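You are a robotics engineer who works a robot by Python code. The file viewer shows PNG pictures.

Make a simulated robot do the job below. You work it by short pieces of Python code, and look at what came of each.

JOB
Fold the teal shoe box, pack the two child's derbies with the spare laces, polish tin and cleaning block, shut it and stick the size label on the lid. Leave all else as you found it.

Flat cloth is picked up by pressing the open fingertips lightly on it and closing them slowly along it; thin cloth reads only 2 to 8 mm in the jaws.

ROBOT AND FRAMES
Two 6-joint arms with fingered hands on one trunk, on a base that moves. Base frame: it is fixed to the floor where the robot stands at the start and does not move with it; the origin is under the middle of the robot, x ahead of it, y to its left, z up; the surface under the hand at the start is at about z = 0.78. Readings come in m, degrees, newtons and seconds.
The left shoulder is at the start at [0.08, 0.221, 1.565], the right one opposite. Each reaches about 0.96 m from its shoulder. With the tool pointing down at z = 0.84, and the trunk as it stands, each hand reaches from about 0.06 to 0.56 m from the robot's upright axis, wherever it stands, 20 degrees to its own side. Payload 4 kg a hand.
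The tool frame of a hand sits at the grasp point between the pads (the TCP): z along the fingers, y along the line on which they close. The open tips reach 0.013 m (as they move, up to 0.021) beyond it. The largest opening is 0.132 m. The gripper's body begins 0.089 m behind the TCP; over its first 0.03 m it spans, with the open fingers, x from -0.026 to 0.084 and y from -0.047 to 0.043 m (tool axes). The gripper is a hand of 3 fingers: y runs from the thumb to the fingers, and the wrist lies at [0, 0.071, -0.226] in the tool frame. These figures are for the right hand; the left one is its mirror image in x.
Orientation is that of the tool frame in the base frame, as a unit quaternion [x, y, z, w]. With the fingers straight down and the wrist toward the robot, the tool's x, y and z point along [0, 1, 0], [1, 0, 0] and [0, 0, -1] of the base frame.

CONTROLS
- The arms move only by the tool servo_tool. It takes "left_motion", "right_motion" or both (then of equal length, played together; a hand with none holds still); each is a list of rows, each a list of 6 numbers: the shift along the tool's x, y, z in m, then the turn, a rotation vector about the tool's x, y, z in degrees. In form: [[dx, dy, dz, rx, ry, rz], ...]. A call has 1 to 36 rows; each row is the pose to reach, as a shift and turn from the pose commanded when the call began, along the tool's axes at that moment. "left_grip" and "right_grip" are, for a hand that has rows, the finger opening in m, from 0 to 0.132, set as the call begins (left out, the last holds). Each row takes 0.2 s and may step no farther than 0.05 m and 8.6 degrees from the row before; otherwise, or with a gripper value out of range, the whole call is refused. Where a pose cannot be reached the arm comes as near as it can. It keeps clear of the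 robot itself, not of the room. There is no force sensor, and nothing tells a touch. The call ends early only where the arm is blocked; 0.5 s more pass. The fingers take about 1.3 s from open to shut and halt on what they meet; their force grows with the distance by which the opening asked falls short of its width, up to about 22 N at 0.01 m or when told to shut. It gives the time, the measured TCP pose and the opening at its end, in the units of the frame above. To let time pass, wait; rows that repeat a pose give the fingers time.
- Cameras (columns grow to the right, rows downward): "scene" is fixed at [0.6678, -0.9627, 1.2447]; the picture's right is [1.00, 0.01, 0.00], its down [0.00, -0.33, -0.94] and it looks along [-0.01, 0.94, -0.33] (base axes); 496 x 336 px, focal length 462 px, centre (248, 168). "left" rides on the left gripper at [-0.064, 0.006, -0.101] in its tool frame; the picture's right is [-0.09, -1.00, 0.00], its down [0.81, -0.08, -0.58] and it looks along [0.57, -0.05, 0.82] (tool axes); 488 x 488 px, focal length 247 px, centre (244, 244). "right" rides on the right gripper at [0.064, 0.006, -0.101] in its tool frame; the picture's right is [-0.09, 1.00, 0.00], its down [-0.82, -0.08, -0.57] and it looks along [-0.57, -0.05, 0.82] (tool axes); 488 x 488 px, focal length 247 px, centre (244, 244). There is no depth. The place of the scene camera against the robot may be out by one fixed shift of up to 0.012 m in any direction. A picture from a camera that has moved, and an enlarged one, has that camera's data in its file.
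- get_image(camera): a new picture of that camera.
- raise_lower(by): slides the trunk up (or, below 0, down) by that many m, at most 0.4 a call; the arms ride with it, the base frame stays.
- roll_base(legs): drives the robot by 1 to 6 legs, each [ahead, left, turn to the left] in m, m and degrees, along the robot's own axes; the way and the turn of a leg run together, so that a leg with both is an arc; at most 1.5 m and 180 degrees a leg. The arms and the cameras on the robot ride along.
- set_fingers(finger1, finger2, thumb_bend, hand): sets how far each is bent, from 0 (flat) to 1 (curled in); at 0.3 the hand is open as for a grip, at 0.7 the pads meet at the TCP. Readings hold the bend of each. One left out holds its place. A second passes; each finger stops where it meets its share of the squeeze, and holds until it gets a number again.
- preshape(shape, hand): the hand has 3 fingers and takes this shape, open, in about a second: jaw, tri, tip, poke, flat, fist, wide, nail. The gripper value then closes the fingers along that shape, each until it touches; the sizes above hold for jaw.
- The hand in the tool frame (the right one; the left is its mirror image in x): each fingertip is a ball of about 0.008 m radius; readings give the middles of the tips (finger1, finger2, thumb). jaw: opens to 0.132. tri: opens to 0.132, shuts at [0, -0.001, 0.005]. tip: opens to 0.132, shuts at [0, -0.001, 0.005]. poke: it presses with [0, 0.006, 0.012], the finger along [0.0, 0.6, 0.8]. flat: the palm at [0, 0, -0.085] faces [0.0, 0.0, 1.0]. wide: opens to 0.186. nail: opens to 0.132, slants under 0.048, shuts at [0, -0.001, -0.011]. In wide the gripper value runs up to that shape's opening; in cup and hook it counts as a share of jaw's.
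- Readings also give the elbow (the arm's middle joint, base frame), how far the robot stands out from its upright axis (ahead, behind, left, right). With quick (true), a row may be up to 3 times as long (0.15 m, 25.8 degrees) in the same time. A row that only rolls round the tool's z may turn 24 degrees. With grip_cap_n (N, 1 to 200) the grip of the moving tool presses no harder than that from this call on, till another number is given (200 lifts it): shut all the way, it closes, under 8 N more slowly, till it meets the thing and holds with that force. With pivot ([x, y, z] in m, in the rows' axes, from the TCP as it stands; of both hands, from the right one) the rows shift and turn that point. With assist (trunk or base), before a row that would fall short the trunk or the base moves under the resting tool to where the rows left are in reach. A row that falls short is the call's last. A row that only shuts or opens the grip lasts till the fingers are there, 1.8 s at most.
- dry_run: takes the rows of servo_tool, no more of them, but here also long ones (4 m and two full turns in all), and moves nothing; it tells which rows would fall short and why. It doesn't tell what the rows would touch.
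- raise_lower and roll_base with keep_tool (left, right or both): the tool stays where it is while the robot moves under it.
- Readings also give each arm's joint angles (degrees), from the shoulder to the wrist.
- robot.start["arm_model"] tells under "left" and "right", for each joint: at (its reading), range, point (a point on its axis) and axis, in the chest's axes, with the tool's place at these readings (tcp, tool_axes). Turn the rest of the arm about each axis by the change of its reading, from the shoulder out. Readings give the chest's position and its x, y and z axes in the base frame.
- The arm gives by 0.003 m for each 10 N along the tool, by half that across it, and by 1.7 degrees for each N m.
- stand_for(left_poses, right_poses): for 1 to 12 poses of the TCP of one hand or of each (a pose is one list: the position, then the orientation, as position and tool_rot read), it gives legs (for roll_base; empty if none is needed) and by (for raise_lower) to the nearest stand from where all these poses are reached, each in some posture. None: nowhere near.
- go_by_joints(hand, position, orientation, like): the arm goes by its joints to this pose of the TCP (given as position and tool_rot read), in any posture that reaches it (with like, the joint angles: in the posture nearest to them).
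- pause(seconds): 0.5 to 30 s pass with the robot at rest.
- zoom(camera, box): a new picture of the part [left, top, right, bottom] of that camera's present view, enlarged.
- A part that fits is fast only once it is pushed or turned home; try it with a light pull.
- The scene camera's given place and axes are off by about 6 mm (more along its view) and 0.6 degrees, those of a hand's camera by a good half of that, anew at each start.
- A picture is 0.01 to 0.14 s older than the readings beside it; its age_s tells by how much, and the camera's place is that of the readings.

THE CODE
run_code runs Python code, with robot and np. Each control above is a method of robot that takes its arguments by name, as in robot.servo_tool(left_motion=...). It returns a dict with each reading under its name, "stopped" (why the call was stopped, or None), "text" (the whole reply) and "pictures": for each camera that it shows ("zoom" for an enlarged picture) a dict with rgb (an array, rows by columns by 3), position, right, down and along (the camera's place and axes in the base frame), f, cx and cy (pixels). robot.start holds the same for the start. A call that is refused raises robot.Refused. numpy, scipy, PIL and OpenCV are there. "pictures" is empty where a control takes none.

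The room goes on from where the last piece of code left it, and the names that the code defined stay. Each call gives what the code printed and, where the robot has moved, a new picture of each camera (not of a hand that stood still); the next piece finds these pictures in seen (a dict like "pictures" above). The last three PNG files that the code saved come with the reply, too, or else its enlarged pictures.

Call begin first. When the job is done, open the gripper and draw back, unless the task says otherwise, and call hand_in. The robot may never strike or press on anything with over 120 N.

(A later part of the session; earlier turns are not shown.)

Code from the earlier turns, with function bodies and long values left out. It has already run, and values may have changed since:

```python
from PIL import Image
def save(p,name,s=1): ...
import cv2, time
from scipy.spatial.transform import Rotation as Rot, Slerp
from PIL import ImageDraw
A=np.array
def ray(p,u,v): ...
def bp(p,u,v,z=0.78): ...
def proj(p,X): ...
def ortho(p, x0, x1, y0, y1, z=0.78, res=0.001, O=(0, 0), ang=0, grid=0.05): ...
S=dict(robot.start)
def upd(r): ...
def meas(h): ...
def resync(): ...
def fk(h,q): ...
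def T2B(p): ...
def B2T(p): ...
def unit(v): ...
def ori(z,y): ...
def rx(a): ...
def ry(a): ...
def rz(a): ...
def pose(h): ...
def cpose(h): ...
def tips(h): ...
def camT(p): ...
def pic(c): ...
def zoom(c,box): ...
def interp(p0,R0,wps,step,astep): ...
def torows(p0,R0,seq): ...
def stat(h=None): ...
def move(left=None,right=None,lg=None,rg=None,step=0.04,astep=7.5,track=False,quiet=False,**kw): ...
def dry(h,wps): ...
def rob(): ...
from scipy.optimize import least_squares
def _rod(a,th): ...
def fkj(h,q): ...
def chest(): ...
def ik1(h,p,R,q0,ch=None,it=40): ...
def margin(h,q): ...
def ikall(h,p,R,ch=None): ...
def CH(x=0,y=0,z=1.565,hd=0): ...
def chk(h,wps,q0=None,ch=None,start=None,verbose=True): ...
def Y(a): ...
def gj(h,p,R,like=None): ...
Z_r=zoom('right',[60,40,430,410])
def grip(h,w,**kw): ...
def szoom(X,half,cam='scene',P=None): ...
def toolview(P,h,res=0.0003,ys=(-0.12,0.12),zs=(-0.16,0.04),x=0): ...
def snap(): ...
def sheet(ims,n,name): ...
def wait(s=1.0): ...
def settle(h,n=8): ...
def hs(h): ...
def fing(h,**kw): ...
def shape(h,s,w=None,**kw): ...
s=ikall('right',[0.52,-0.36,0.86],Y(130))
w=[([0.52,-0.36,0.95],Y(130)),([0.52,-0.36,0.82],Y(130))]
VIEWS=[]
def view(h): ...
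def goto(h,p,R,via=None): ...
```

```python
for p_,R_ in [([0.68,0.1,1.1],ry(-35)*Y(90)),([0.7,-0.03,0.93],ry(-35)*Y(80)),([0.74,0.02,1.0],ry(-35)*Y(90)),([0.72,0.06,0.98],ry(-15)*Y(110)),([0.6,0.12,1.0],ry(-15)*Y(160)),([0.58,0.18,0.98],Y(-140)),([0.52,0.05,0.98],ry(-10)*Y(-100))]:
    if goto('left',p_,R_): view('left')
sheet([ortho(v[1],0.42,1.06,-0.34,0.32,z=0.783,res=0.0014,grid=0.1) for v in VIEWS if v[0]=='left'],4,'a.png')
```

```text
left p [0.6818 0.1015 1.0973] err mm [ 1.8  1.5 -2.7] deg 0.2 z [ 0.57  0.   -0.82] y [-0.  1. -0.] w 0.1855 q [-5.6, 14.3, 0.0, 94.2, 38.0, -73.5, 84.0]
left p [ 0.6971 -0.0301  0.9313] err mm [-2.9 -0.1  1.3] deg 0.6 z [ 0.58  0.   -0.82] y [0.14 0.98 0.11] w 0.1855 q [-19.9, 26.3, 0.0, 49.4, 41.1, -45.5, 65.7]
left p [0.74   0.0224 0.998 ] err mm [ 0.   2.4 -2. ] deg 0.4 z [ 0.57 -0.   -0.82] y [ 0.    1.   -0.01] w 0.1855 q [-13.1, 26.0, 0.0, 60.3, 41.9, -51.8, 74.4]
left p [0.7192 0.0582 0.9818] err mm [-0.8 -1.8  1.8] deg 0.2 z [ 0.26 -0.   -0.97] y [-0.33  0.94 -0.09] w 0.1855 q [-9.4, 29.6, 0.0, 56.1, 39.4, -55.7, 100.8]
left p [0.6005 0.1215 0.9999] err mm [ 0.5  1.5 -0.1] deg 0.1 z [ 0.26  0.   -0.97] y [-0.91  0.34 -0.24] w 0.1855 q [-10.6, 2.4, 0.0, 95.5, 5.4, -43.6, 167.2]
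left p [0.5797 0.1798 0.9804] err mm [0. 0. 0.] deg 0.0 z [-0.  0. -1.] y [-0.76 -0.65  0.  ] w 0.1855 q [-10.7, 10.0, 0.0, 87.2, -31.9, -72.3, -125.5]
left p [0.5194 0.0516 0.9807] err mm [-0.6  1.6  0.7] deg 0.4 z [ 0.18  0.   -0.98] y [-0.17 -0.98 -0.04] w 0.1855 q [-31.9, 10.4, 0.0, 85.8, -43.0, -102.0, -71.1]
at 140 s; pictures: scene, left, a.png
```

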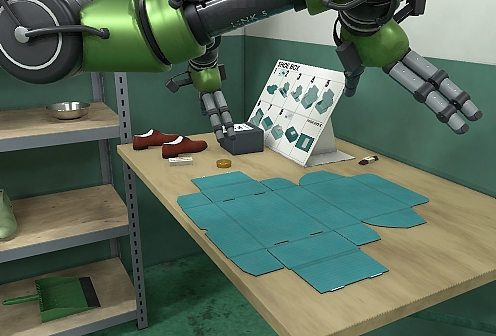

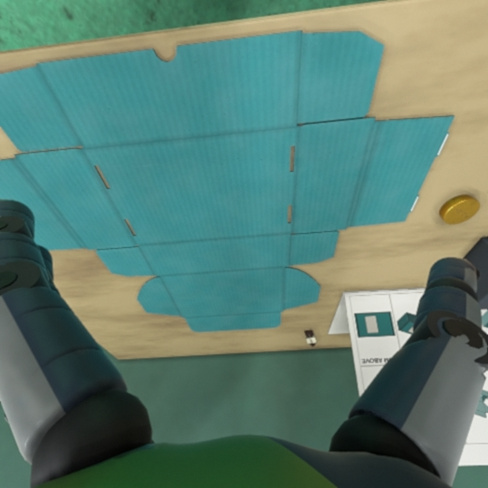

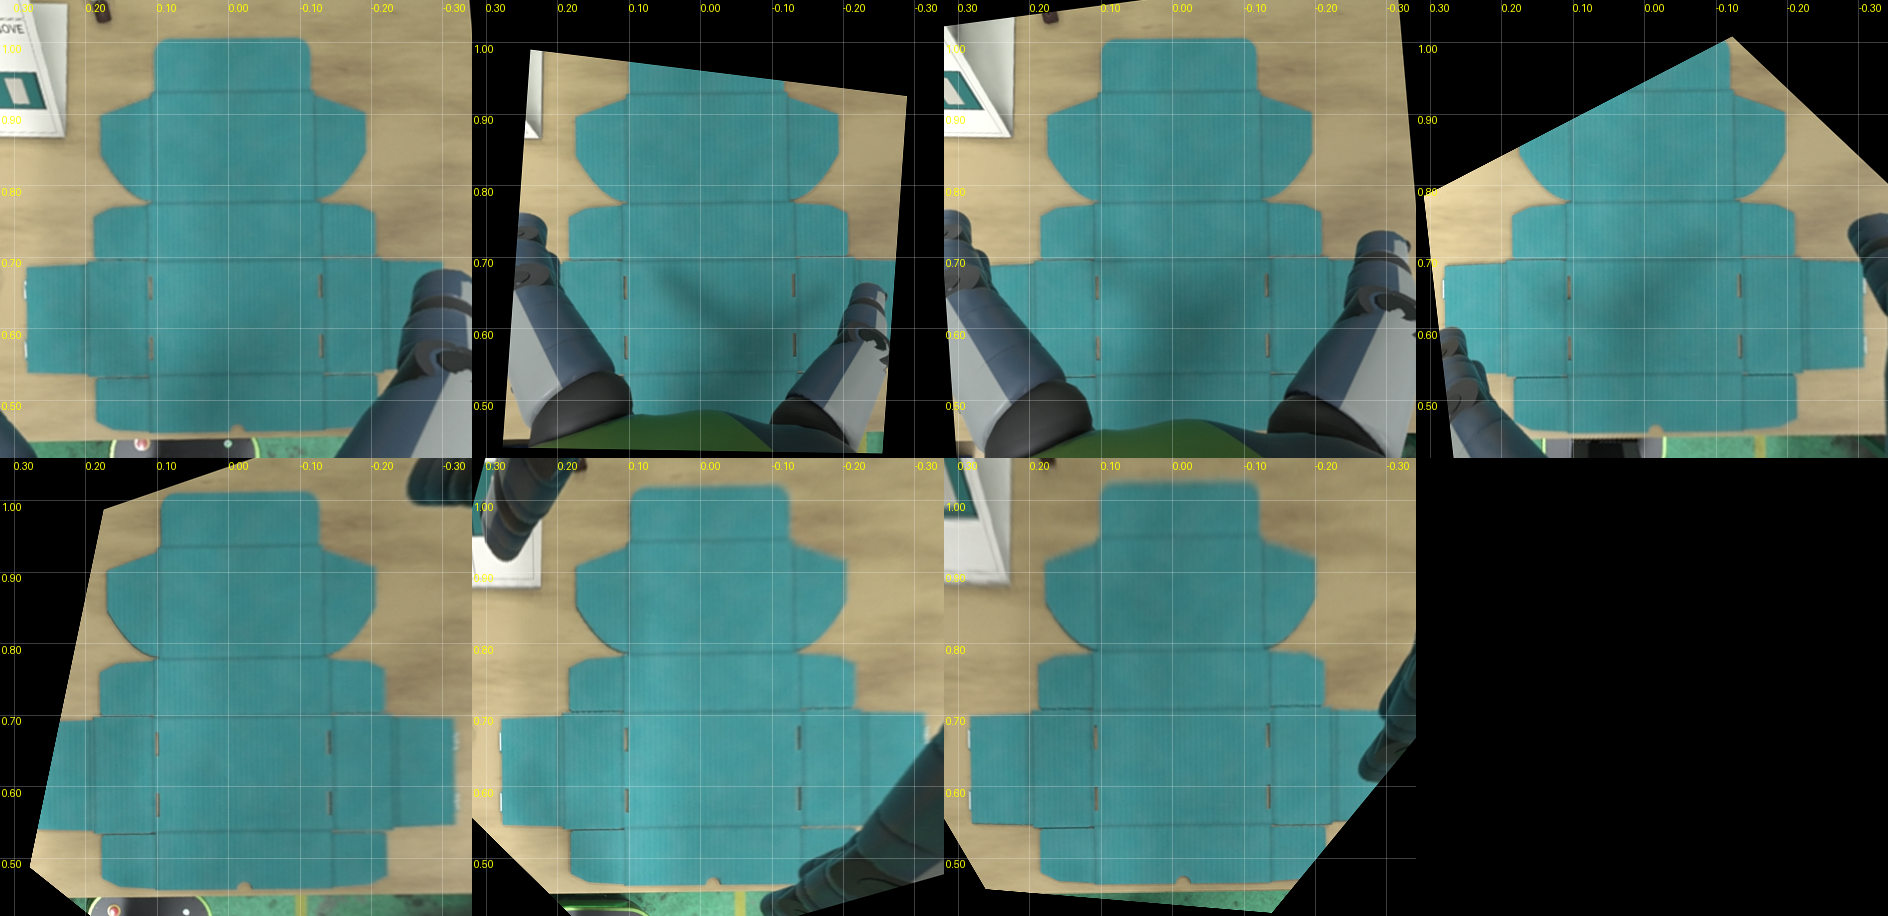

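```python
goto('left',[0.5,0.3,1.1],ry(-30)*Y(-100))
SV=[zoom('scene',b) for b in([170,150,330,258],[290,150,440,252],[210,205,400,333])]
ALLV=[(h,P) for h,P,_ in VIEWS]+[('scene',P) for P in SV]
def patch(P,x,y,half,z=0.7825,res=0.0005):
    im=A(ortho(P,x-half,x+half,y-half,y+half,z=z,res=res,grid=0)).astype(np.float32)
    s=im.sum(2)+1; f=(im[...,0]-im[...,2])/s
    return f,(s<5).any()
LM=[(0.659,0.107),(0.573,0.106),(0.663,-0.138),(0.576,-0.139),(0.457,-0.018),(1.01,0.095),(1.012,-0.117),(0.935,0.102),(0.938,-0.125),(0.907,0.178),(0.912,-0.203),(0.783,0.125),(0.787,-0.152),(0.768,0.182),(0.773,-0.212),(0.697,0.188),(0.705,-0.218),(0.69,0.283),(0.54,0.281),(0.534,0.184),(0.539,-0.22),(0.463,0.175),(0.468,-0.212)]
OBS=[]
for j,(x,y) in enumerate(LM):
    t,_=patch(Z_r,x,y,0.016 if j>3 else 0.022)
    for i,(h,P) in enumerate(ALLV):
        hw=(0.016 if j>3 else 0.022)+0.02
        f,bad=patch(P,x,y,hw)
        if bad: continue
        m=cv2.matchTemplate(f,t,cv2.TM_CCOEFF_NORMED); _,mx,_,loc=cv2.minMaxLoc(m)
        if mx<(0.93 if j>3 else 0.7): continue
        c0=(m.shape[0]-1)/2
        X=A([x-(loc[1]-c0)*0.0005,y-(loc[0]-c0)*0.0005,0.7825])
        OBS.append((i,j,proj(P,X),X))
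print(len(OBS),[sum(o[0]==i for o in OBS) for i in range(len(ALLV))])
def corr(P,c):
    M=np.stack([P['right'],P['down'],P['along']],1); q=dict(P)
    q['position']=P['position']+M@c[:3]; M2=M@Rot.from_rotvec(c[3:6]).as_matrix()
    q['right'],q['down'],q['along']=M2.T; return q
names=['left','right','scene']
def resid(v,reg=True):
    C={n:v[6*k:6*k+6] for k,n in enumerate(names)}; L=v[18:18+2*len(LM)].reshape(-1,2)
    Ps=[corr(P,C[h]) for h,P in ALLV]; r=[]
    for i,j,uv,_ in OBS: r+=list((bp(Ps[i],*uv,0.7825)[:2]-L[j])/0.001)
    if reg:
        for n in names: r+=list(C[n][:3]/(0.012 if n=='scene' else 0.004))+list(C[n][3:]/(0.012 if n=='scene' else 0.007))
    return A(r)
v0=np.r_[np.zeros(18),A(LM).ravel()]
print('before',np.sqrt(np.mean(resid(v0,False)**2)))
sol=least_squares(resid,v0,loss='soft_l1'); v=sol.x
rr=resid(v,False).reshape(-1,2); print('after',np.sqrt(np.mean(rr**2)),np.median(np.abs(rr)))
for i in range(len(ALLV)): print(i,ALLV[i][0],np.round(np.mean([rr[k] for k,o in enumerate(OBS) if o[0]==i],0),1),end='; ')
CAL={n:v[6*k:6*k+6] for k,n in enumerate(names)}
print(); print({n:(c[:3]*1000,np.degrees(c[3:])) for n,c in CAL.items()})
```

```text
left p [0.4999 0.2974 1.0987] err mm [-0.1 -2.6 -1.3] deg 0.4 z [ 0.5  -0.   -0.87] y [-0.16 -0.98 -0.09] w 0.1855 q [1.9, -11.9, 0.0, 124.9, -39.4, -77.2, -94.4]
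216 [20, 18, 18, 17, 15, 9, 22, 11, 16, 15, 17, 19, 18, 0, 1, 0]
before 4.567059530746607
after 0.8445709823207058 0.5699710906137412
0 right [ 0.4 -0.4]; 1 right [-1.   0.1]; 2 right [-0.9 -0.5]; 3 right [-0.6  0. ]; 4 right [-1.6  0.6]; 5 right [0.1 0.5]; 6 left [1.1 0.9]; 7 left [0.1 0.3]; 8 left [-0.4 -1. ]; 9 left [1.  1.2]; 10 left [ 0.4 -1.2]; 11 left [ 0.1 -0.2]; 12 left [ 0.3 -0.1]; numpy/_core/fromnumeric.py:3860: RuntimeWarning: Mean of empty slice.
  return _methods._mean(a, axis=axis, dtype=dtype,
numpy/_core/_methods.py:144: RuntimeWarning: invalid value encountered in scalar divide
  ret = ret.dtype.type(ret / rcount)
13 scene nan; 14 scene [ 0. -0.]; 15 scene nan; 
{'left': (array([-1.6855, -3.3516, -8.1124]), array([ 0.2531,  0.2555, -0.2204])), 'right': (array([-0.4786,  2.1295,  0.0789]), array([ 0.0355, -0.1543, -0.0258])), 'scene': (array([-3.1425,  3.0316,  0.7873]), array([-0.1884, -0.2202,  0.0821]))}
at 143 s; pictures: scene, left, 180_zoom.png, 181_zoom.png, 182_zoom.png
```

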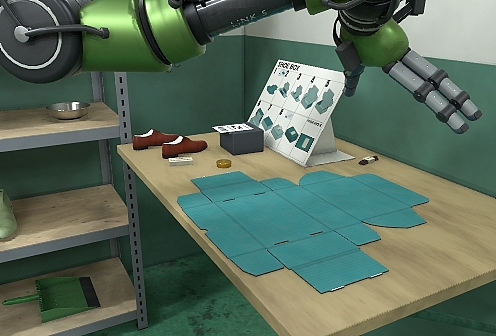

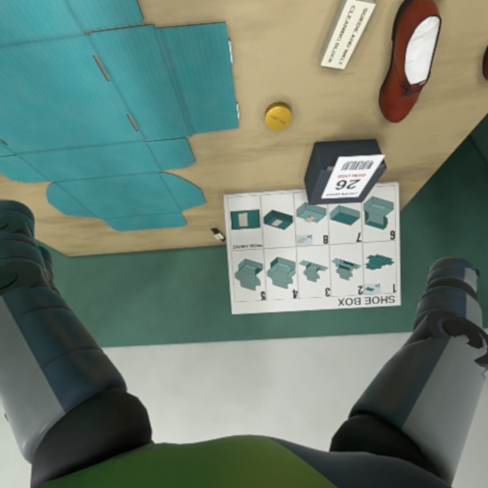

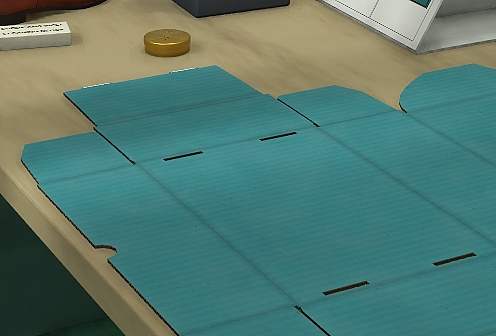

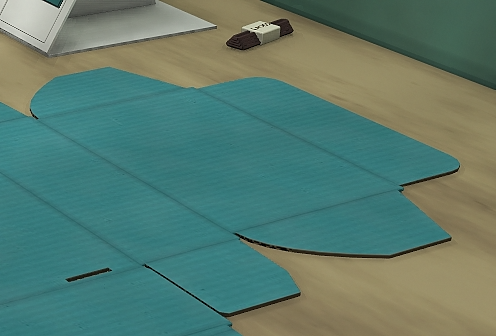

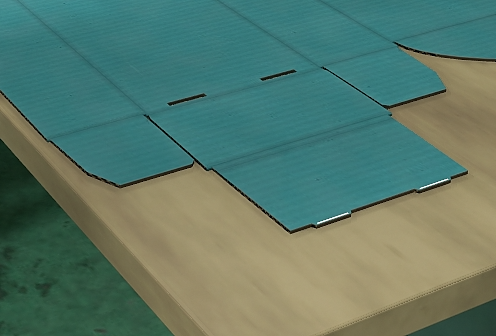

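```python
CAL['scene']=np.zeros(6)
def pic(c): return corr(camT(robot.get_image(camera=c)['pictures'][c]),CAL[c])
def zoom(c,box): return corr(camT(robot.zoom(camera=c,box=[int(b) for b in box])['pictures']['zoom']),CAL[c])
def sn(c): return corr(camT(seen[c]),CAL[c])
L=v[18:].reshape(-1,2); print(L[:5])
cen=L[:4].mean(0); d=(L[0]+L[1]-L[2]-L[3])/2; print(cen,np.degrees(np.arctan2(-d[0],d[1])),np.linalg.norm(d))
Pq=corr(VIEWS[8][1],CAL['left'])
ortho(corr(Z_r,CAL['right']),-0.18,0.42,-0.32,0.32,z=0.7825,res=0.0005,O=cen,ang=0.9,grid=0.02).save('a.png')
```

```text
[[ 0.6594  0.11  ]
 [ 0.5737  0.1087]
 [ 0.6638 -0.1342]
 [ 0.5776 -0.1352]
 [ 0.4594 -0.0153]]
[ 0.6186 -0.0127] 0.9695872187128984 0.2440657485731579
at 143 s; pictures: a.png
```

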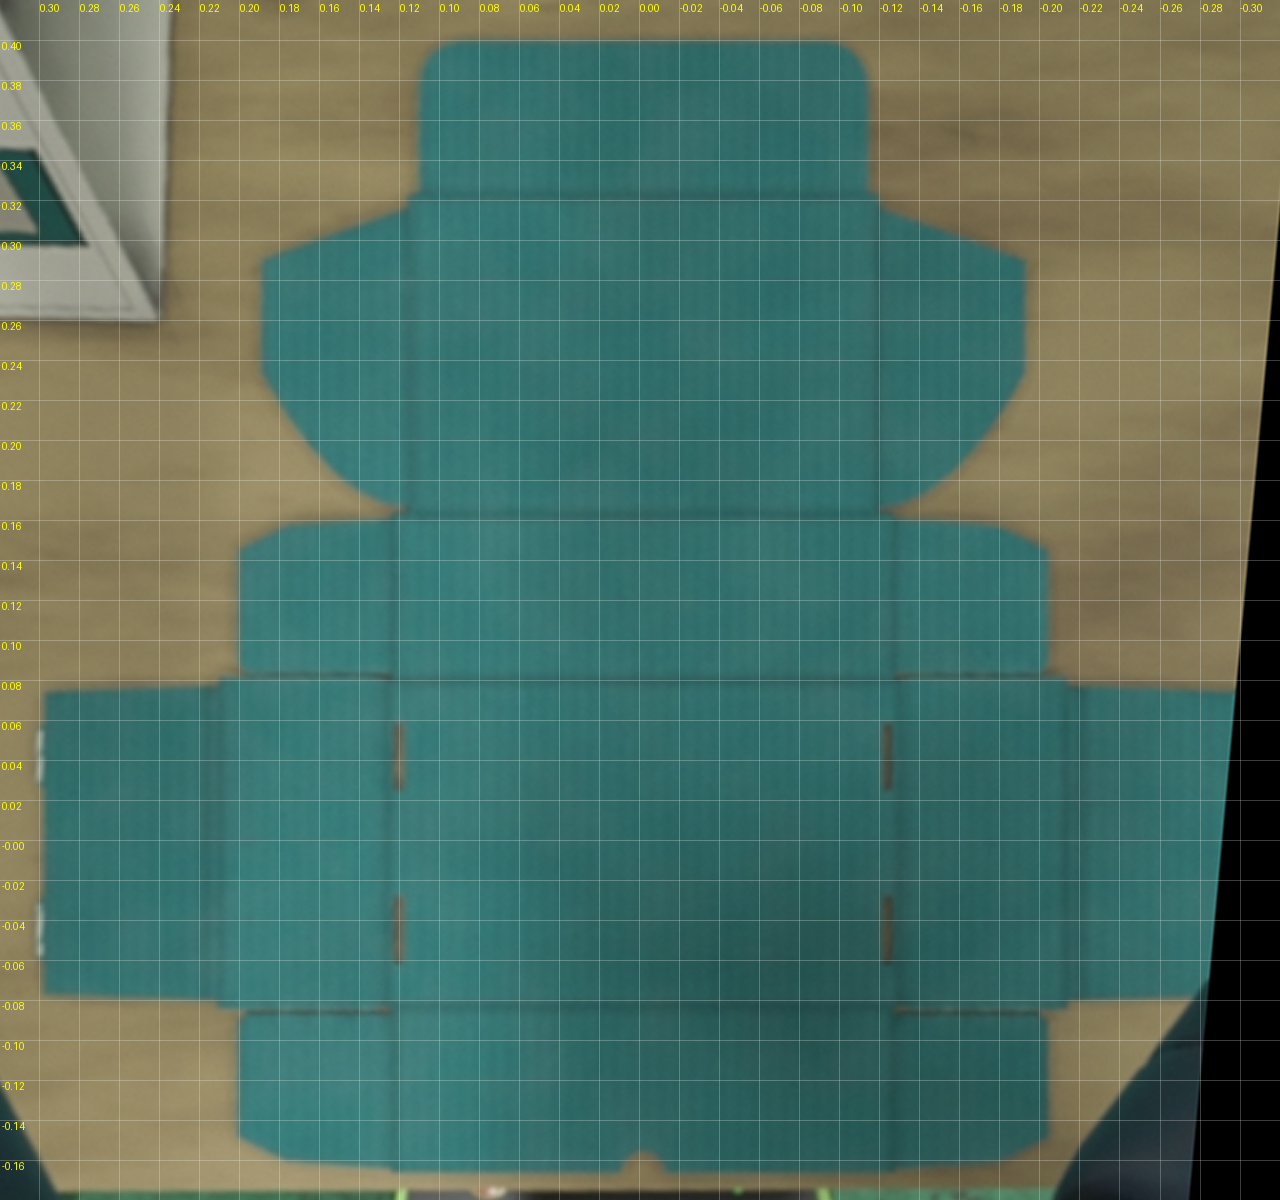

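```python
BX=dict(x=0.6166,y=-0.0142,a=0.9)
ZM=0.7815
def mirror(P): return [(x,-y) for x,y in P]
earF=[(-0.0845,0.1245),(-0.0845,0.1985),(-0.088,0.2025),(-0.147,0.2025),(-0.158,0.18),(-0.162,0.1245)]
earB=[(-x,y) for x,y in earF]
side=[(-0.083,0.127),(0.083,0.127),(0.083,0.212),(-0.083,0.212)]
spine=[(-0.0785,0.212),(0.0785,0.212),(0.0785,0.219),(-0.0785,0.219)]
inner=[(-0.0785,0.219),(0.0785,0.219),(0.076,0.2995),(0.057,0.2995),(0.056,0.303),(0.031,0.303),(0.03,0.2995),(-0.03,0.2995),(-0.031,0.303),(-0.056,0.303),(-0.057,0.2995),(-0.076,0.2995)]
flap=[(0.168,0.1175),(0.171,0.135),(0.18,0.15),(0.2,0.168),(0.236,0.191),(0.292,0.191),(0.318,0.1175)]
PAN={ # name:(parent,hinge point,axis,poly)
'bot':(None,None,None,[(-0.0815,-0.127),(0.0815,-0.127),(0.0815,0.127),(-0.0815,0.127)]),
'F':('bot',(-0.0815,0),(0,1,0),[(-0.0815,-0.1245),(-0.0815,0.1245),(-0.164,0.1245),(-0.164,0.011),(-0.157,0.007),(-0.154,0),(-0.157,-0.007),(-0.164,-0.011),(-0.164,-0.1245)]),
'B':('bot',(0.0815,0),(0,-1,0),[(0.0815,-0.1245),(0.0815,0.1245),(0.165,0.1245),(0.165,-0.1245)]),
'lid':('B',(0.165,0),(0,-1,0),[(0.165,-0.1175),(0.165,0.1175),(0.325,0.1175),(0.325,-0.1175)]),
'tuck':('lid',(0.325,0),(0,-1,0),[(0.325,-0.112),(0.325,0.112),(0.382,0.112),(0.396,0.106),(0.402,0.092),(0.402,-0.092),(0.396,-0.106),(0.382,-0.112)])}
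for s,n in((1,'L'),(-1,'R')):
    m=(lambda P:P) if s==1 else mirror
    PAN['eF'+n]=('F',(0,s*0.1245),(s,0,0),m(earF)); PAN['eB'+n]=('B',(0,s*0.1245),(s,0,0),m(earB))
    PAN['S'+n]=('bot',(0,s*0.127),(s,0,0),m(side)); PAN['sp'+n]=('S'+n,(0,s*0.212),(s,0,0),m(spine)); PAN['I'+n]=('sp'+n,(0,s*0.219),(s,0,0),m(inner))
    PAN['f'+n]=('lid',(0,s*0.1175),(s,0,0),m(flap))
    for k,sx in enumerate((1,-1)): PAN['slot%d'%k+n]=('bot',(0,0),(1,0,0),m([(sx*0.026,0.12),(sx*0.06,0.12),(sx*0.06,0.1245),(sx*0.026,0.1245)]))
ANGS={k:0. for k in PAN}
def ptf(name,angs=None,bx=None):
    angs=angs or ANGS; bx=bx or BX
    par,hp,ax,_=PAN[name]
    if par is None: return rz(bx['a']).as_matrix(),A([bx['x'],bx['y'],ZM])
    R,t=ptf(par,angs,bx); Ri=_rod(A(ax,float),np.radians(angs.get(name,0))); h=A([hp[0],hp[1],0.])
    return R@Ri,R@(h-Ri@h)+t
def pp(name,x,y,n=0,**ang):
    R,t=ptf(name,{**ANGS,**ang}); return R@A([x,y,n])+t
def bw(x,y,z): return rz(BX['a']).apply([x,y,0])+A([BX['x'],BX['y'],0.78+z])
def wb(p): return rz(-BX['a']).apply(A(p)-A([BX['x'],BX['y'],0.78]))
def overlay(P,s=2,n=0.0015,only=None,pts=None,**ang):
    im=Image.fromarray(P['rgb']); im=im.resize((im.width*s,im.height*s),Image.BICUBIC); d=ImageDraw.Draw(im,'RGBA')
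    for k,(_,_,_,poly) in PAN.items():
        if only is not None and k not in only: continue
        R,t=ptf(k,{**ANGS,**ang}); X=A([R@A([x,y,n])+t for x,y in poly])
        if ((X-P['position'])@P['along']).min()<0.02: continue
        uv=proj(P,X)*s; d.line([tuple(u) for u in uv]+[tuple(uv[0])],fill=(255,60,60,200),width=1)
    if pts is not None:
        for X in pts:
            u,v_=proj(P,X)*s; d.ellipse([u-3,v_-3,u+3,v_+3],outline=(255,255,0,255))
    return im
man=[(0,(183,156),(0.043*-1,0.1222)),(0,(278,136),(0.043,0.1222)),(0,(346,288),(-0.043,-0.1222)),(0,(454,259),(0.043,-0.1222)),(0,(64,92),(-0.076,0.2995)),(0,(217,65),(0.076,0.2995)),
(1,(451,237),(0.292,-0.191)),(1,(88,274),(0.043,-0.1222)),(1,(299,292),(0.147,-0.2025)),(1,(108,67),(0.292,0.191)),(2,(290,230),(-0.076,-0.2995)),(2,(467,171),(0.076,-0.2995)),(2,(187,99),(-0.043,-0.1222)),(2,(278,74),(0.043,-0.1222)),(2,(445,89),(0.147,-0.2025))]
def rs(c):
    r=[]
    for i,uv,xy in man: r+=list((proj(corr(SV[i],c),pp('bot',*xy,0.0015))-A(uv)-0.5)/1.0)
    return np.r_[r,c[:3]/0.012,c[3:]/0.012]
so=least_squares(rs,np.zeros(6)); print(so.x[:3]*1000,np.degrees(so.x[3:]),np.round(so.fun[:-6],1))
CAL['scene']=so.x
overlay(zoom('scene',[165,140,445,310])).save('a.png')
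overlay(corr(VIEWS[-1][1],CAL['left'])).save('b.png')
```

```text
[-8.6807  6.0702  3.2043] [-0.1849  0.1392 -0.0705] [ 0.8 -0.5  0.   0.2  0.2 -0.1 -0.1  0.3 -0.4 -0.2 -0.9 -0.1 -0.7 -0.1 -0.   0.9  0.7 -0.1  0.9 -0.1 -0.6 -0.1 -0.1 -0.9  0.   0.1 -0.3  1.1  0.5 -0.4]
at 143 s; pictures: a.png, b.png
```

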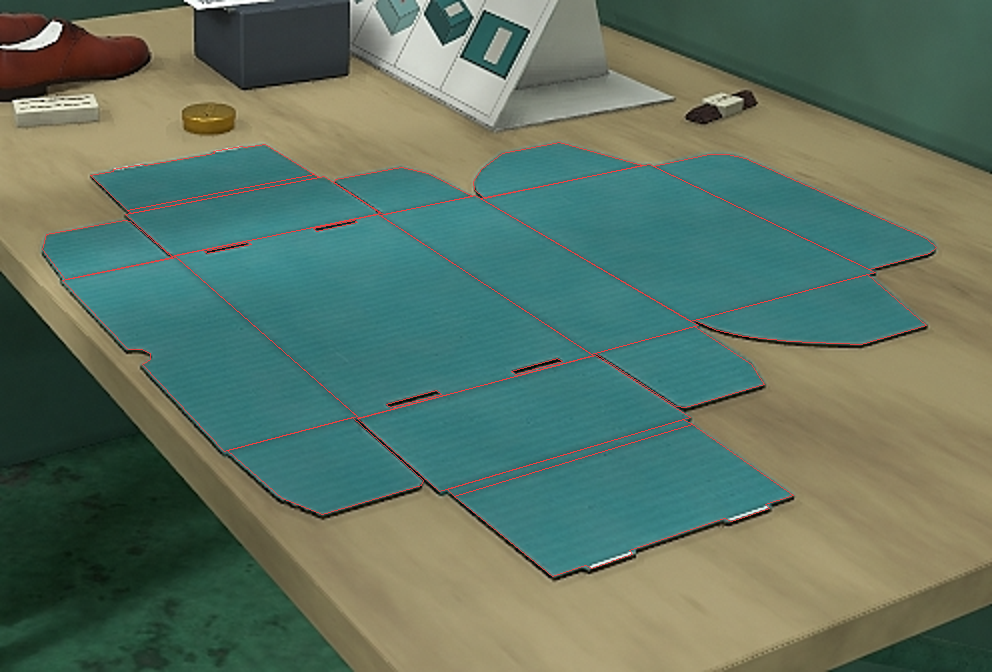

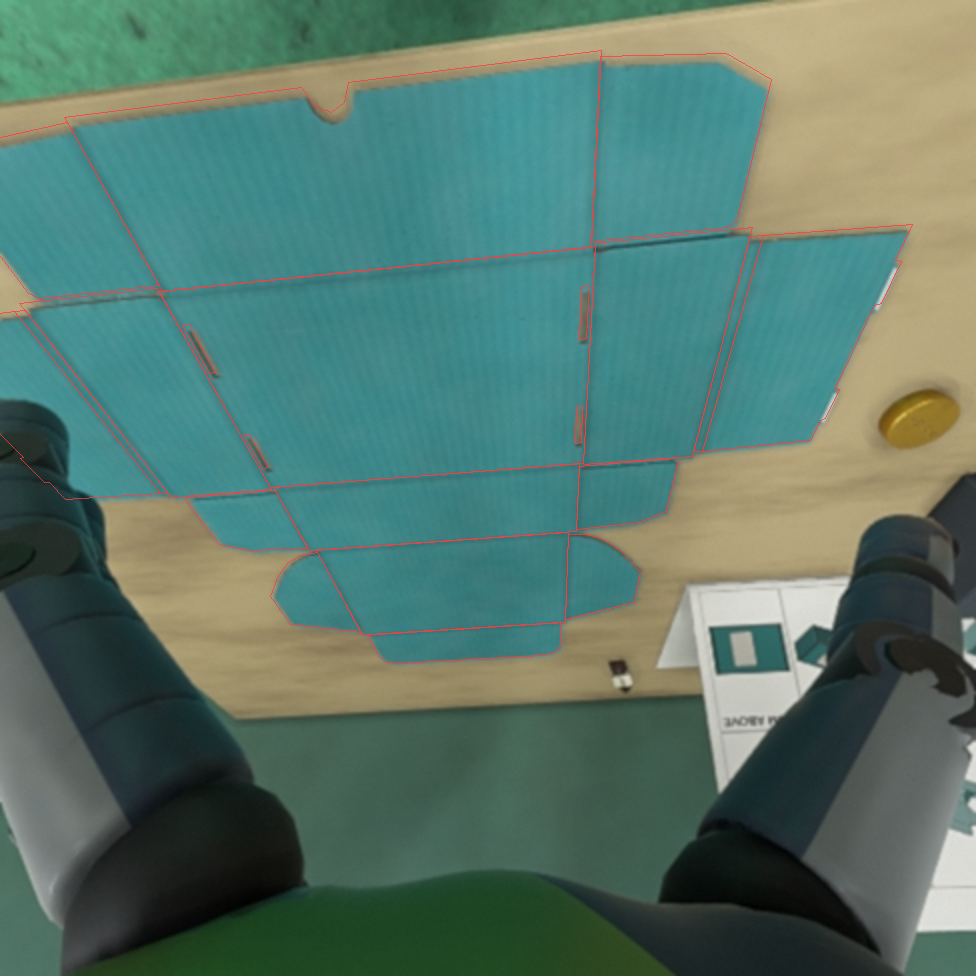

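```python
OB2=[o for o in OBS if ALLV[o[0]][0]!='scene']
def resid2(v,mode,reg=True):
    C={'left':v[:6],'right':v[6:12]}; K={'left':v[12:14],'right':v[14:16]}; L=v[16:].reshape(-1,2)
    Ps=[corr(P,C[h]) if h!='scene' else None for h,P in ALLV]; r=[]
    for i,j,uv,_ in OB2:
        k=K[ALLV[i][0]]*mode; n=(uv-244)/246.7; n=n*(1+k[0]+k[1]*(n@n))
        r+=list((bp(Ps[i],*(n*246.7+244),0.7825)[:2]-L[j])/0.001)
    if reg:
        for n in C: r+=list(C[n][:3]/0.004)+list(C[n][3:]/0.007)+list(K[n]/0.05)
    return A(r)
for mode in([0,0],[1,0],[0,1],[1,1]):
    s2=least_squares(resid2,np.r_[np.zeros(16),A(LM).ravel()],args=(A(mode),),loss='soft_l1')
    rr=resid2(s2.x,A(mode),False); print(mode,np.sqrt(np.mean(rr**2)).round(3),s2.x[:3]*1000,np.degrees(s2.x[3:6]),s2.x[6:9]*1000,np.degrees(s2.x[9:12]),s2.x[12:16])
    Lq=s2.x[16:].reshape(-1,2); print('   ',Lq[:4].mean(0),np.linalg.norm((Lq[0]+Lq[1]-Lq[2]-Lq[3])/2),Lq[4],Lq[5])
```

```text
[0, 0] 0.847 [-1.6849 -3.3512 -8.1083] [ 0.2532  0.2554 -0.2203] [-0.4783  2.1295  0.0827] [ 0.0355 -0.1544 -0.0257] [-0.  0.  0.  0.]
    [ 0.6186 -0.0127] 0.2440629760324579 [ 0.4594 -0.0153] [1.0099 0.0987]
[1, 0] 0.839 [-1.8466 -3.6299 -9.7065] [ 0.206   0.2758 -0.2301] [-0.6607  2.5147  1.6797] [ 0.0994 -0.1268 -0.0348] [-0.0045 -0.      0.0042 -0.    ]
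    [ 0.6186 -0.0127] 0.24399155750188034 [ 0.4594 -0.0153] [1.0098 0.0988]
[0, 1] 0.845 [-1.7526 -3.2711 -8.4848] [ 0.2654  0.2637 -0.2174] [-0.5298  2.1016  0.2553] [ 0.0307 -0.1478 -0.0229] [ 0.     -0.0023 -0.      0.0011]
    [ 0.6186 -0.0127] 0.24408503026060985 [ 0.4593 -0.0153] [1.0099 0.0987]
[1, 1] 0.838 [-1.8861 -3.565  -9.9797] [ 0.216   0.2803 -0.229 ] [-0.6786  2.5168  1.5477] [ 0.0992 -0.1245 -0.0344] [-0.0044 -0.0016  0.0041 -0.0001]
    [ 0.6186 -0.0127] 0.24406504055894138 [ 0.4594 -0.0153] [1.0098 0.0988]
at 143 s; pictures: none, as the robot has not moved
```

```python
def tri(rays):
    M=np.zeros((3,3)); b=np.zeros(3)
    for o,d in rays: Q=np.eye(3)-np.outer(d,d); M+=Q; b+=Q@o
    X=np.linalg.solve(M,b); return X,[round(float(np.linalg.norm(np.cross(X-o,d))*1000),1) for o,d in rays]
for j in range(len(LM)):
    rays=[ray(corr(ALLV[i][1],CAL[ALLV[i][0]]),*uv) for i,jj,uv,_ in OB2 if jj==j]
    if len(rays)>2: X,e=tri(rays); print(j,wb(X),e)
PS=pic('scene')
save(szoom(bw(-0.15,-0.12,0),0.08),'a.png',2)
save(szoom(bw(0,-0.29,0),0.08),'b.png',2)
```

```text
0 [0.0448 0.1236 0.0023] [0.7, 1.1, 1.2, 0.4, 1.4, 0.7, 1.6, 0.1, 1.4, 1.6, 1.5, 0.4, 0.5]
1 [-0.0409  0.1236  0.0025] [0.8, 0.9, 1.4, 0.7, 1.2, 1.0, 1.4, 0.3, 1.0, 1.4, 1.2, 0.4, 0.4]
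2 [ 0.0454 -0.1209  0.0019] [0.6, 0.3, 1.0, 0.5, 1.4, 0.5, 1.3, 0.8, 1.2, 1.2, 1.2, 0.2, 0.4]
3 [-0.041  -0.1205  0.0022] [0.6, 0.7, 1.1, 0.9, 1.8, 0.6, 1.4, 0.9, 1.2, 1.2, 1.2, 0.5, 0.6]
4 [-0.1573  0.0013  0.0027] [0.2, 1.2, 1.4, 1.6, 1.3, 1.1, 0.4]
5 [0.3947 0.1067 0.0027] [0.5, 0.8, 0.1, 0.9, 1.3, 0.8, 0.4, 0.5]
6 [ 0.3938 -0.1047  0.0029] [0.3, 0.8, 1.1, 0.6, 1.2, 0.1, 0.2]
7 [0.3205 0.1149 0.0019] [0.9, 1.4, 0.3, 0.1, 1.4, 1.2, 0.9, 1.1, 0.4, 0.4]
8 [ 0.3203 -0.1121  0.0019] [0.9, 1.0, 0.7, 1.8, 0.4, 1.4, 1.0, 1.1, 1.1, 0.2, 0.1]
9 [0.2929 0.1911 0.0031] [0.9, 0.6, 0.1, 1.2, 1.2, 0.5, 0.9, 0.1, 0.4]
10 [ 0.2925 -0.1886  0.0033] [0.9, 0.5, 1.7, 2.0, 1.1, 1.0, 0.3, 0.3]
11 [0.169  0.1407 0.0019] [1.1, 0.9, 0.6, 0.4, 1.6, 0.3, 0.8, 0.8, 1.1, 1.2, 0.8, 0.4, 0.8]
12 [ 0.1692 -0.1373  0.0018] [0.9, 0.6, 1.2, 0.5, 1.7, 0.4, 1.9, 0.3, 1.1, 1.0, 0.6, 0.4, 0.9]
13 [0.1546 0.197  0.0027] [0.7, 0.8, 0.7, 0.1, 1.5, 0.5, 0.9, 0.4, 1.2, 1.5, 0.6, 0.3]
14 [ 0.1542 -0.1957  0.0029] [0.9, 0.3, 0.9, 1.9, 1.9, 0.9, 0.8, 0.9, 1.1, 0.5, 0.3]
15 [0.084  0.2041 0.0023] [0.7, 1.3, 1.3, 0.5, 1.5, 0.8, 0.8, 0.7, 1.0, 1.9, 1.3, 0.2, 0.6]
16 [ 0.0863 -0.201   0.0026] [0.8, 0.3, 0.5, 1.9, 1.4, 0.8, 0.9, 1.0, 1.0, 0.2, 0.4]
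17 [0.0782 0.2986 0.0025] [0.5, 1.8, 1.1, 0.9, 1.3, 0.5, 0.6]
18 [-0.0715  0.2992  0.0025] [1.0, 0.6, 1.4]
19 [-0.0786  0.2023  0.0024] [0.2, 1.6, 0.6, 1.2, 1.3, 1.0, 0.3, 0.2]
20 [-0.079  -0.2012  0.0015] [0.3, 0.1, 1.7, 1.1, 1.9, 0.9, 1.2]
21 [-0.15    0.1938  0.0024] [1.3, 0.8, 1.6]
at 143 s; pictures: a.png, b.png
```

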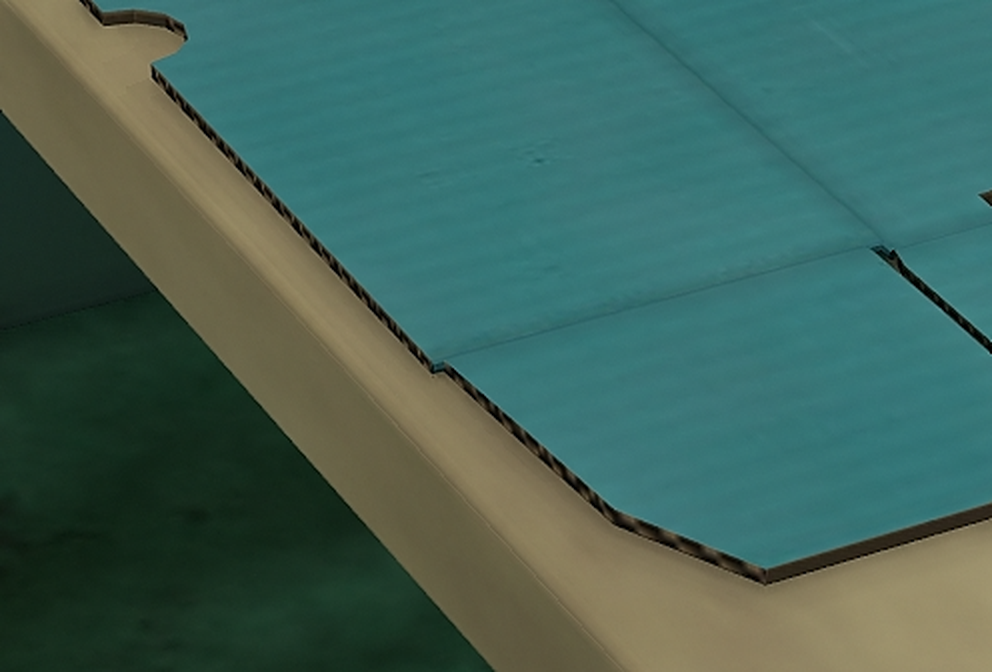

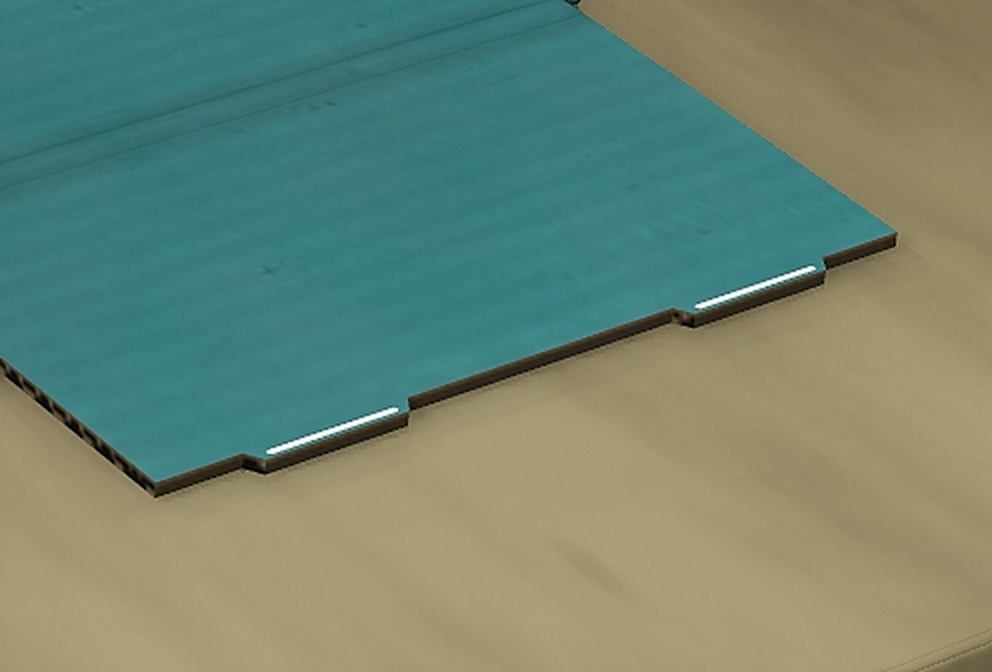

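```python
BX['x']=0.6174
def RB(): return rz(BX['a'])
NAIL=A([0,0.0279,-0.0001]); HB=A([0,0.030,-0.011])
def at(X,R,off): return (A(X,float)-R.apply(off),R)
Rp=RB()*Y(90); print('pin',np.round(ikall('left',bw(0,0.06,0.02),Rp)))
for yy in(-0.04,-0.08):
  for yaw in(180,170):
    Rh=RB()*ry(-6)*Y(yaw)
    print(yy,yaw,np.round(ikall('right',*at(bw(-0.17,yy,0),Rh,NAIL))).tolist(),np.round(ikall('right',*at(bw(-0.04,yy,0.07),Rh,NAIL))).tolist())
stat()
```

```text
pin []
-0.04 180 [[-29.0, 3.0, 0.0, 59.0, -46.0, -28.0, -117.0], [-29.0, 3.0, 0.0, 59.0, 134.0, 28.0, 63.0]] [[-22.0, 18.0, 0.0, 52.0, -30.0, -30.0, -139.0], [-21.0, 18.0, 0.0, 52.0, 150.0, 30.0, 41.0]]
-0.04 170 [[-30.0, 4.0, 0.0, 58.0, -51.0, -34.0, -104.0], [-30.0, 4.0, 0.0, 58.0, 129.0, 34.0, 76.0]] [[-22.0, 19.0, 0.0, 51.0, -39.0, -35.0, -123.0], [-22.0, 19.0, 0.0, 51.0, 141.0, 35.0, 57.0]]
-0.08 180 [[-23.0, 0.0, 0.0, 63.0, -40.0, -24.0, -127.0], [-23.0, 0.0, 0.0, 63.0, 140.0, 24.0, 53.0]] [[-17.0, 16.0, 0.0, 56.0, -23.0, -29.0, -148.0], [-17.0, 16.0, 0.0, 56.0, 157.0, 29.0, 32.0]]
-0.08 170 [[-24.0, 1.0, 0.0, 62.0, -48.0, -30.0, -112.0], [-24.0, 1.0, 0.0, 62.0, 132.0, 30.0, 68.0]] [[-18.0, 16.0, 0.0, 55.0, -34.0, -33.0, -131.0], [-18.0, 16.0, 0.0, 55.0, 146.0, 33.0, 49.0]]
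left p [0.4999 0.2974 1.0987] err mm [-0.1 -2.6 -1.3] deg 0.4 z [ 0.5  -0.   -0.87] y [-0.16 -0.98 -0.09] w 0.1855 q [1.9, -11.9, 0.0, 124.9, -39.4, -77.2, -94.4]
right p [ 0.5993 -0.3975  1.1018] err mm [0.  0.2 0.2] deg 0.0 z [ 0.57  0.   -0.82] y [ 0. -1.  0.] w 0.1858 q [32.2, 13.5, 0.0, 96.0, 52.4, -100.9, 58.8]
at 143 s; pictures: none, as the robot has not moved
```

```python
keys=[('left',bw(0,0.06,0.02),Y(90)),('left',bw(0,0.06,0.2),Y(90)),('right',bw(-0.19,-0.06,0),ry(-6)*Y(180)),('right',bw(0.26,-0.17,0),rx(6)*Y(-90)),('right',bw(0.0,-0.28,0),rx(6)*Y(-90)),('right',bw(0.0,-0.1,0.2),rx(6)*Y(-90)),('right',bw(0.12,-0.18,0.0),rx(6)*Y(-90))]
for rxp in(0.1,0.18):
  for cz in(1.565,1.47,1.38):
    out=[]
    for h,p_,R_ in keys:
        s=ikall(h,p_,R_,CH(rxp,0,cz)); out.append(round(max([margin(h,q) for q in s])) if s else None)
    print(rxp,cz,out)
```

```text
0.1 1.565 [35, 28, 50, None, None, 22, None]
0.1 1.47 [40, 16, 43, None, 22, 12, None]
0.1 1.38 [28, 6, 30, None, 9, 3, 26]
0.18 1.565 [53, 28, 43, None, 32, 21, None]
0.18 1.47 [39, 16, 36, None, 16, 10, 32]
0.18 1.38 [28, 4, 25, None, 4, 0, 19]
at 143 s; pictures: none, as the robot has not moved
```

```python
goto('left',[0.45,0.3,1.1],ry(-35)*Y(90))
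goto('right',[0.45,-0.3,1.1],ry(-35)*Y(-90))
r=upd(robot.roll_base(legs=[[0.14,-0.01,0.6]])); print(r['stopped'])
r=upd(robot.raise_lower(by=-0.065)); print(r['stopped']); resync(); rob(); stat()
overlay(pic('right')).save('a.png')
```

```text
left p [0.4503 0.3014 1.1   ] err mm [0. 0. 0.] deg 0.0 z [ 0.57 -0.   -0.82] y [-0.  1. -0.] w 0.1855 q [33.2, -13.9, 0.0, 126.0, 53.0, -102.3, 61.2]
right p [ 0.45   -0.3034  1.0979] err mm [ 0.  -3.4 -2.1] deg 0.2 z [ 0.57  0.   -0.82] y [ 0. -1.  0.] w 0.1858 q [32.5, -13.1, 0.0, 125.0, 52.9, -102.6, 60.6]
None
None
robot T [ 0.1434 -0.0077] 0.0 chest z 1.4996
left p [0.5873 0.2941 1.0356] err mm [0. 0. 0.] deg 0.0 z [ 0.57  0.   -0.82] y [-0.01  1.   -0.  ] w 0.1855 q [33.0, -13.8, 0.0, 125.8, 52.9, -102.2, 61.2]
right p [ 0.5929 -0.3099  1.0349] err mm [0. 0. 0.] deg 0.0 z [ 0.57  0.01 -0.82] y [ 0.01 -1.    0.  ] w 0.1858 q [32.4, -13.1, 0.0, 125.1, 52.8, -102.6, 60.6]
at 152 s; pictures: scene, right, left, a.png
```

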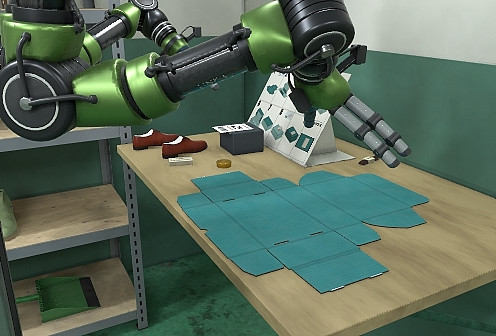

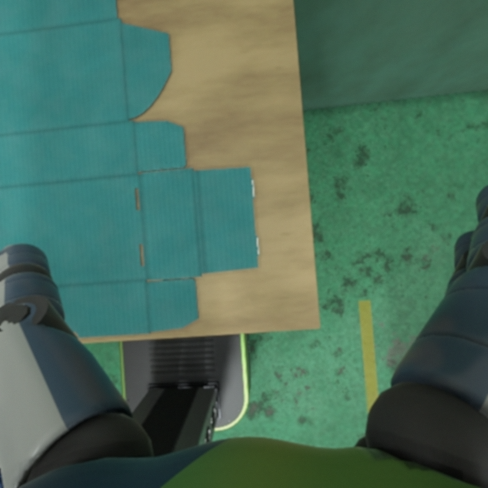

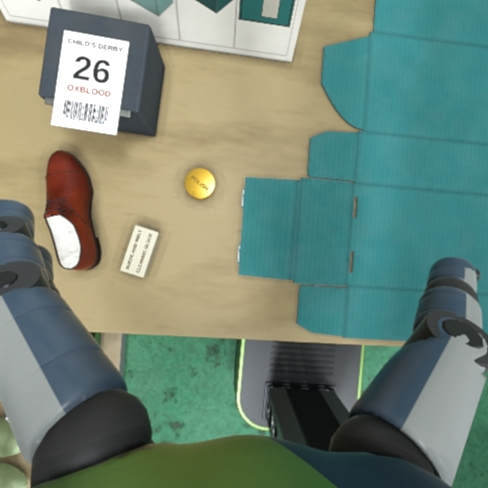

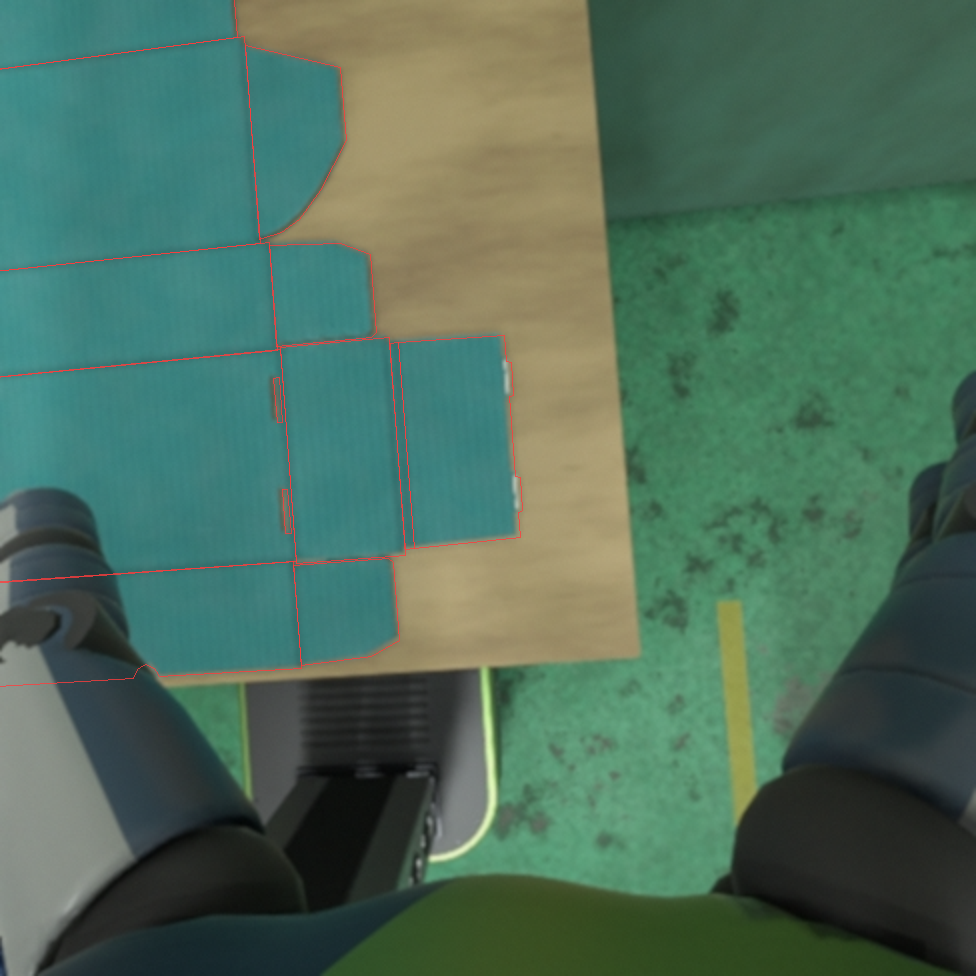

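```python
shape('left','jaw',0.06)
def hook(h):
    shape(h,'nail',0.045); fing(h,thumb_bend=0)
hook('right')
goto('left',bw(0,0.07,0.1),Rp)
def press(h,xy,R,z_contact,depth=0.003):
    move(**{h:(A([xy[0],xy[1],z_contact+0.008]),R)},quiet=True)
    move(**{h:(A([xy[0],xy[1],z_contact-depth]),R)},step=0.004,quiet=True); stat(h); print(tips(h)[:,2]); hs(h)
zc=0.7825+0.008+max(t[2] for t in S['left_fingertips'])
press('left',bw(0,0.07,0),Rp,zc,0.003)
Rh=RB()*ry(-6)*Y(180)
goto('right',*at(bw(-0.175,-0.07,0.06),Rh,NAIL))
move(right=at(bw(-0.171,-0.07,0.006),Rh,NAIL))
save(szoom(bw(-0.16,-0.07,0.01),0.07),'a.png',2)
```

```text
left [[-0.012, 0.0375, 0.0051], [0.0123, 0.0378, 0.0051], [0.0002, -0.039, 0.0039]] [0.52, 0.52, 0.52] 0.0594
right [[0.0122, 0.0307, -0.0102], [-0.0116, 0.0316, -0.0106], [-0.001, -0.0318, -0.0114]] [0.6, 0.6, 0.48] 0.0454
right [[0.0122, 0.0307, -0.0102], [-0.0116, 0.0316, -0.0106], [-0.0003, -0.1033, -0.015]] [0.6, 0.6, 0.09] 0.1197
left p [0.6159 0.057  0.8809] err mm [-0.4  1.2  0.9] deg 0.4 z [-0.01  0.   -1.  ] y [-0.02  1.    0.  ] w 0.0596 q [-12.4, 2.9, 0.0, 90.0, 39.0, -83.9, 102.3]
left p [0.6178 0.0558 0.7976] err mm [ 1.5 -0.   5. ] deg 0.3 z [ 0.  0. -1.] y [-0.01  1.    0.  ] w 0.0595 q [-12.3, 5.9, 0.0, 72.0, 40.9, -72.4, 92.1]
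[0.7931 0.7933 0.7935]
left [[-0.0121, 0.037, 0.0047], [0.0118, 0.0374, 0.0044], [0.0002, -0.039, 0.0039]] [0.52, 0.52, 0.51] 0.0595
right p [ 0.4708 -0.0867  0.8429] err mm [0. 0. 0.] deg 0.0 z [ 0.11  0.   -0.99] y [-0.99 -0.02 -0.11] w 0.1198 q [-42.7, -25.0, 0.0, 107.0, -38.2, -51.0, -122.0]
right p [ 0.475  -0.0871  0.7879] err mm [-0.2 -0.6 -0.9] deg 0.5 z [ 0.1  0.  -1. ] y [-1.   -0.01 -0.1 ] w 0.1198 q [-41.6, -21.7, 0.0, 95.4, -42.1, -44.4, -115.8]
at 175 s; pictures: scene, right, left, a.png
```

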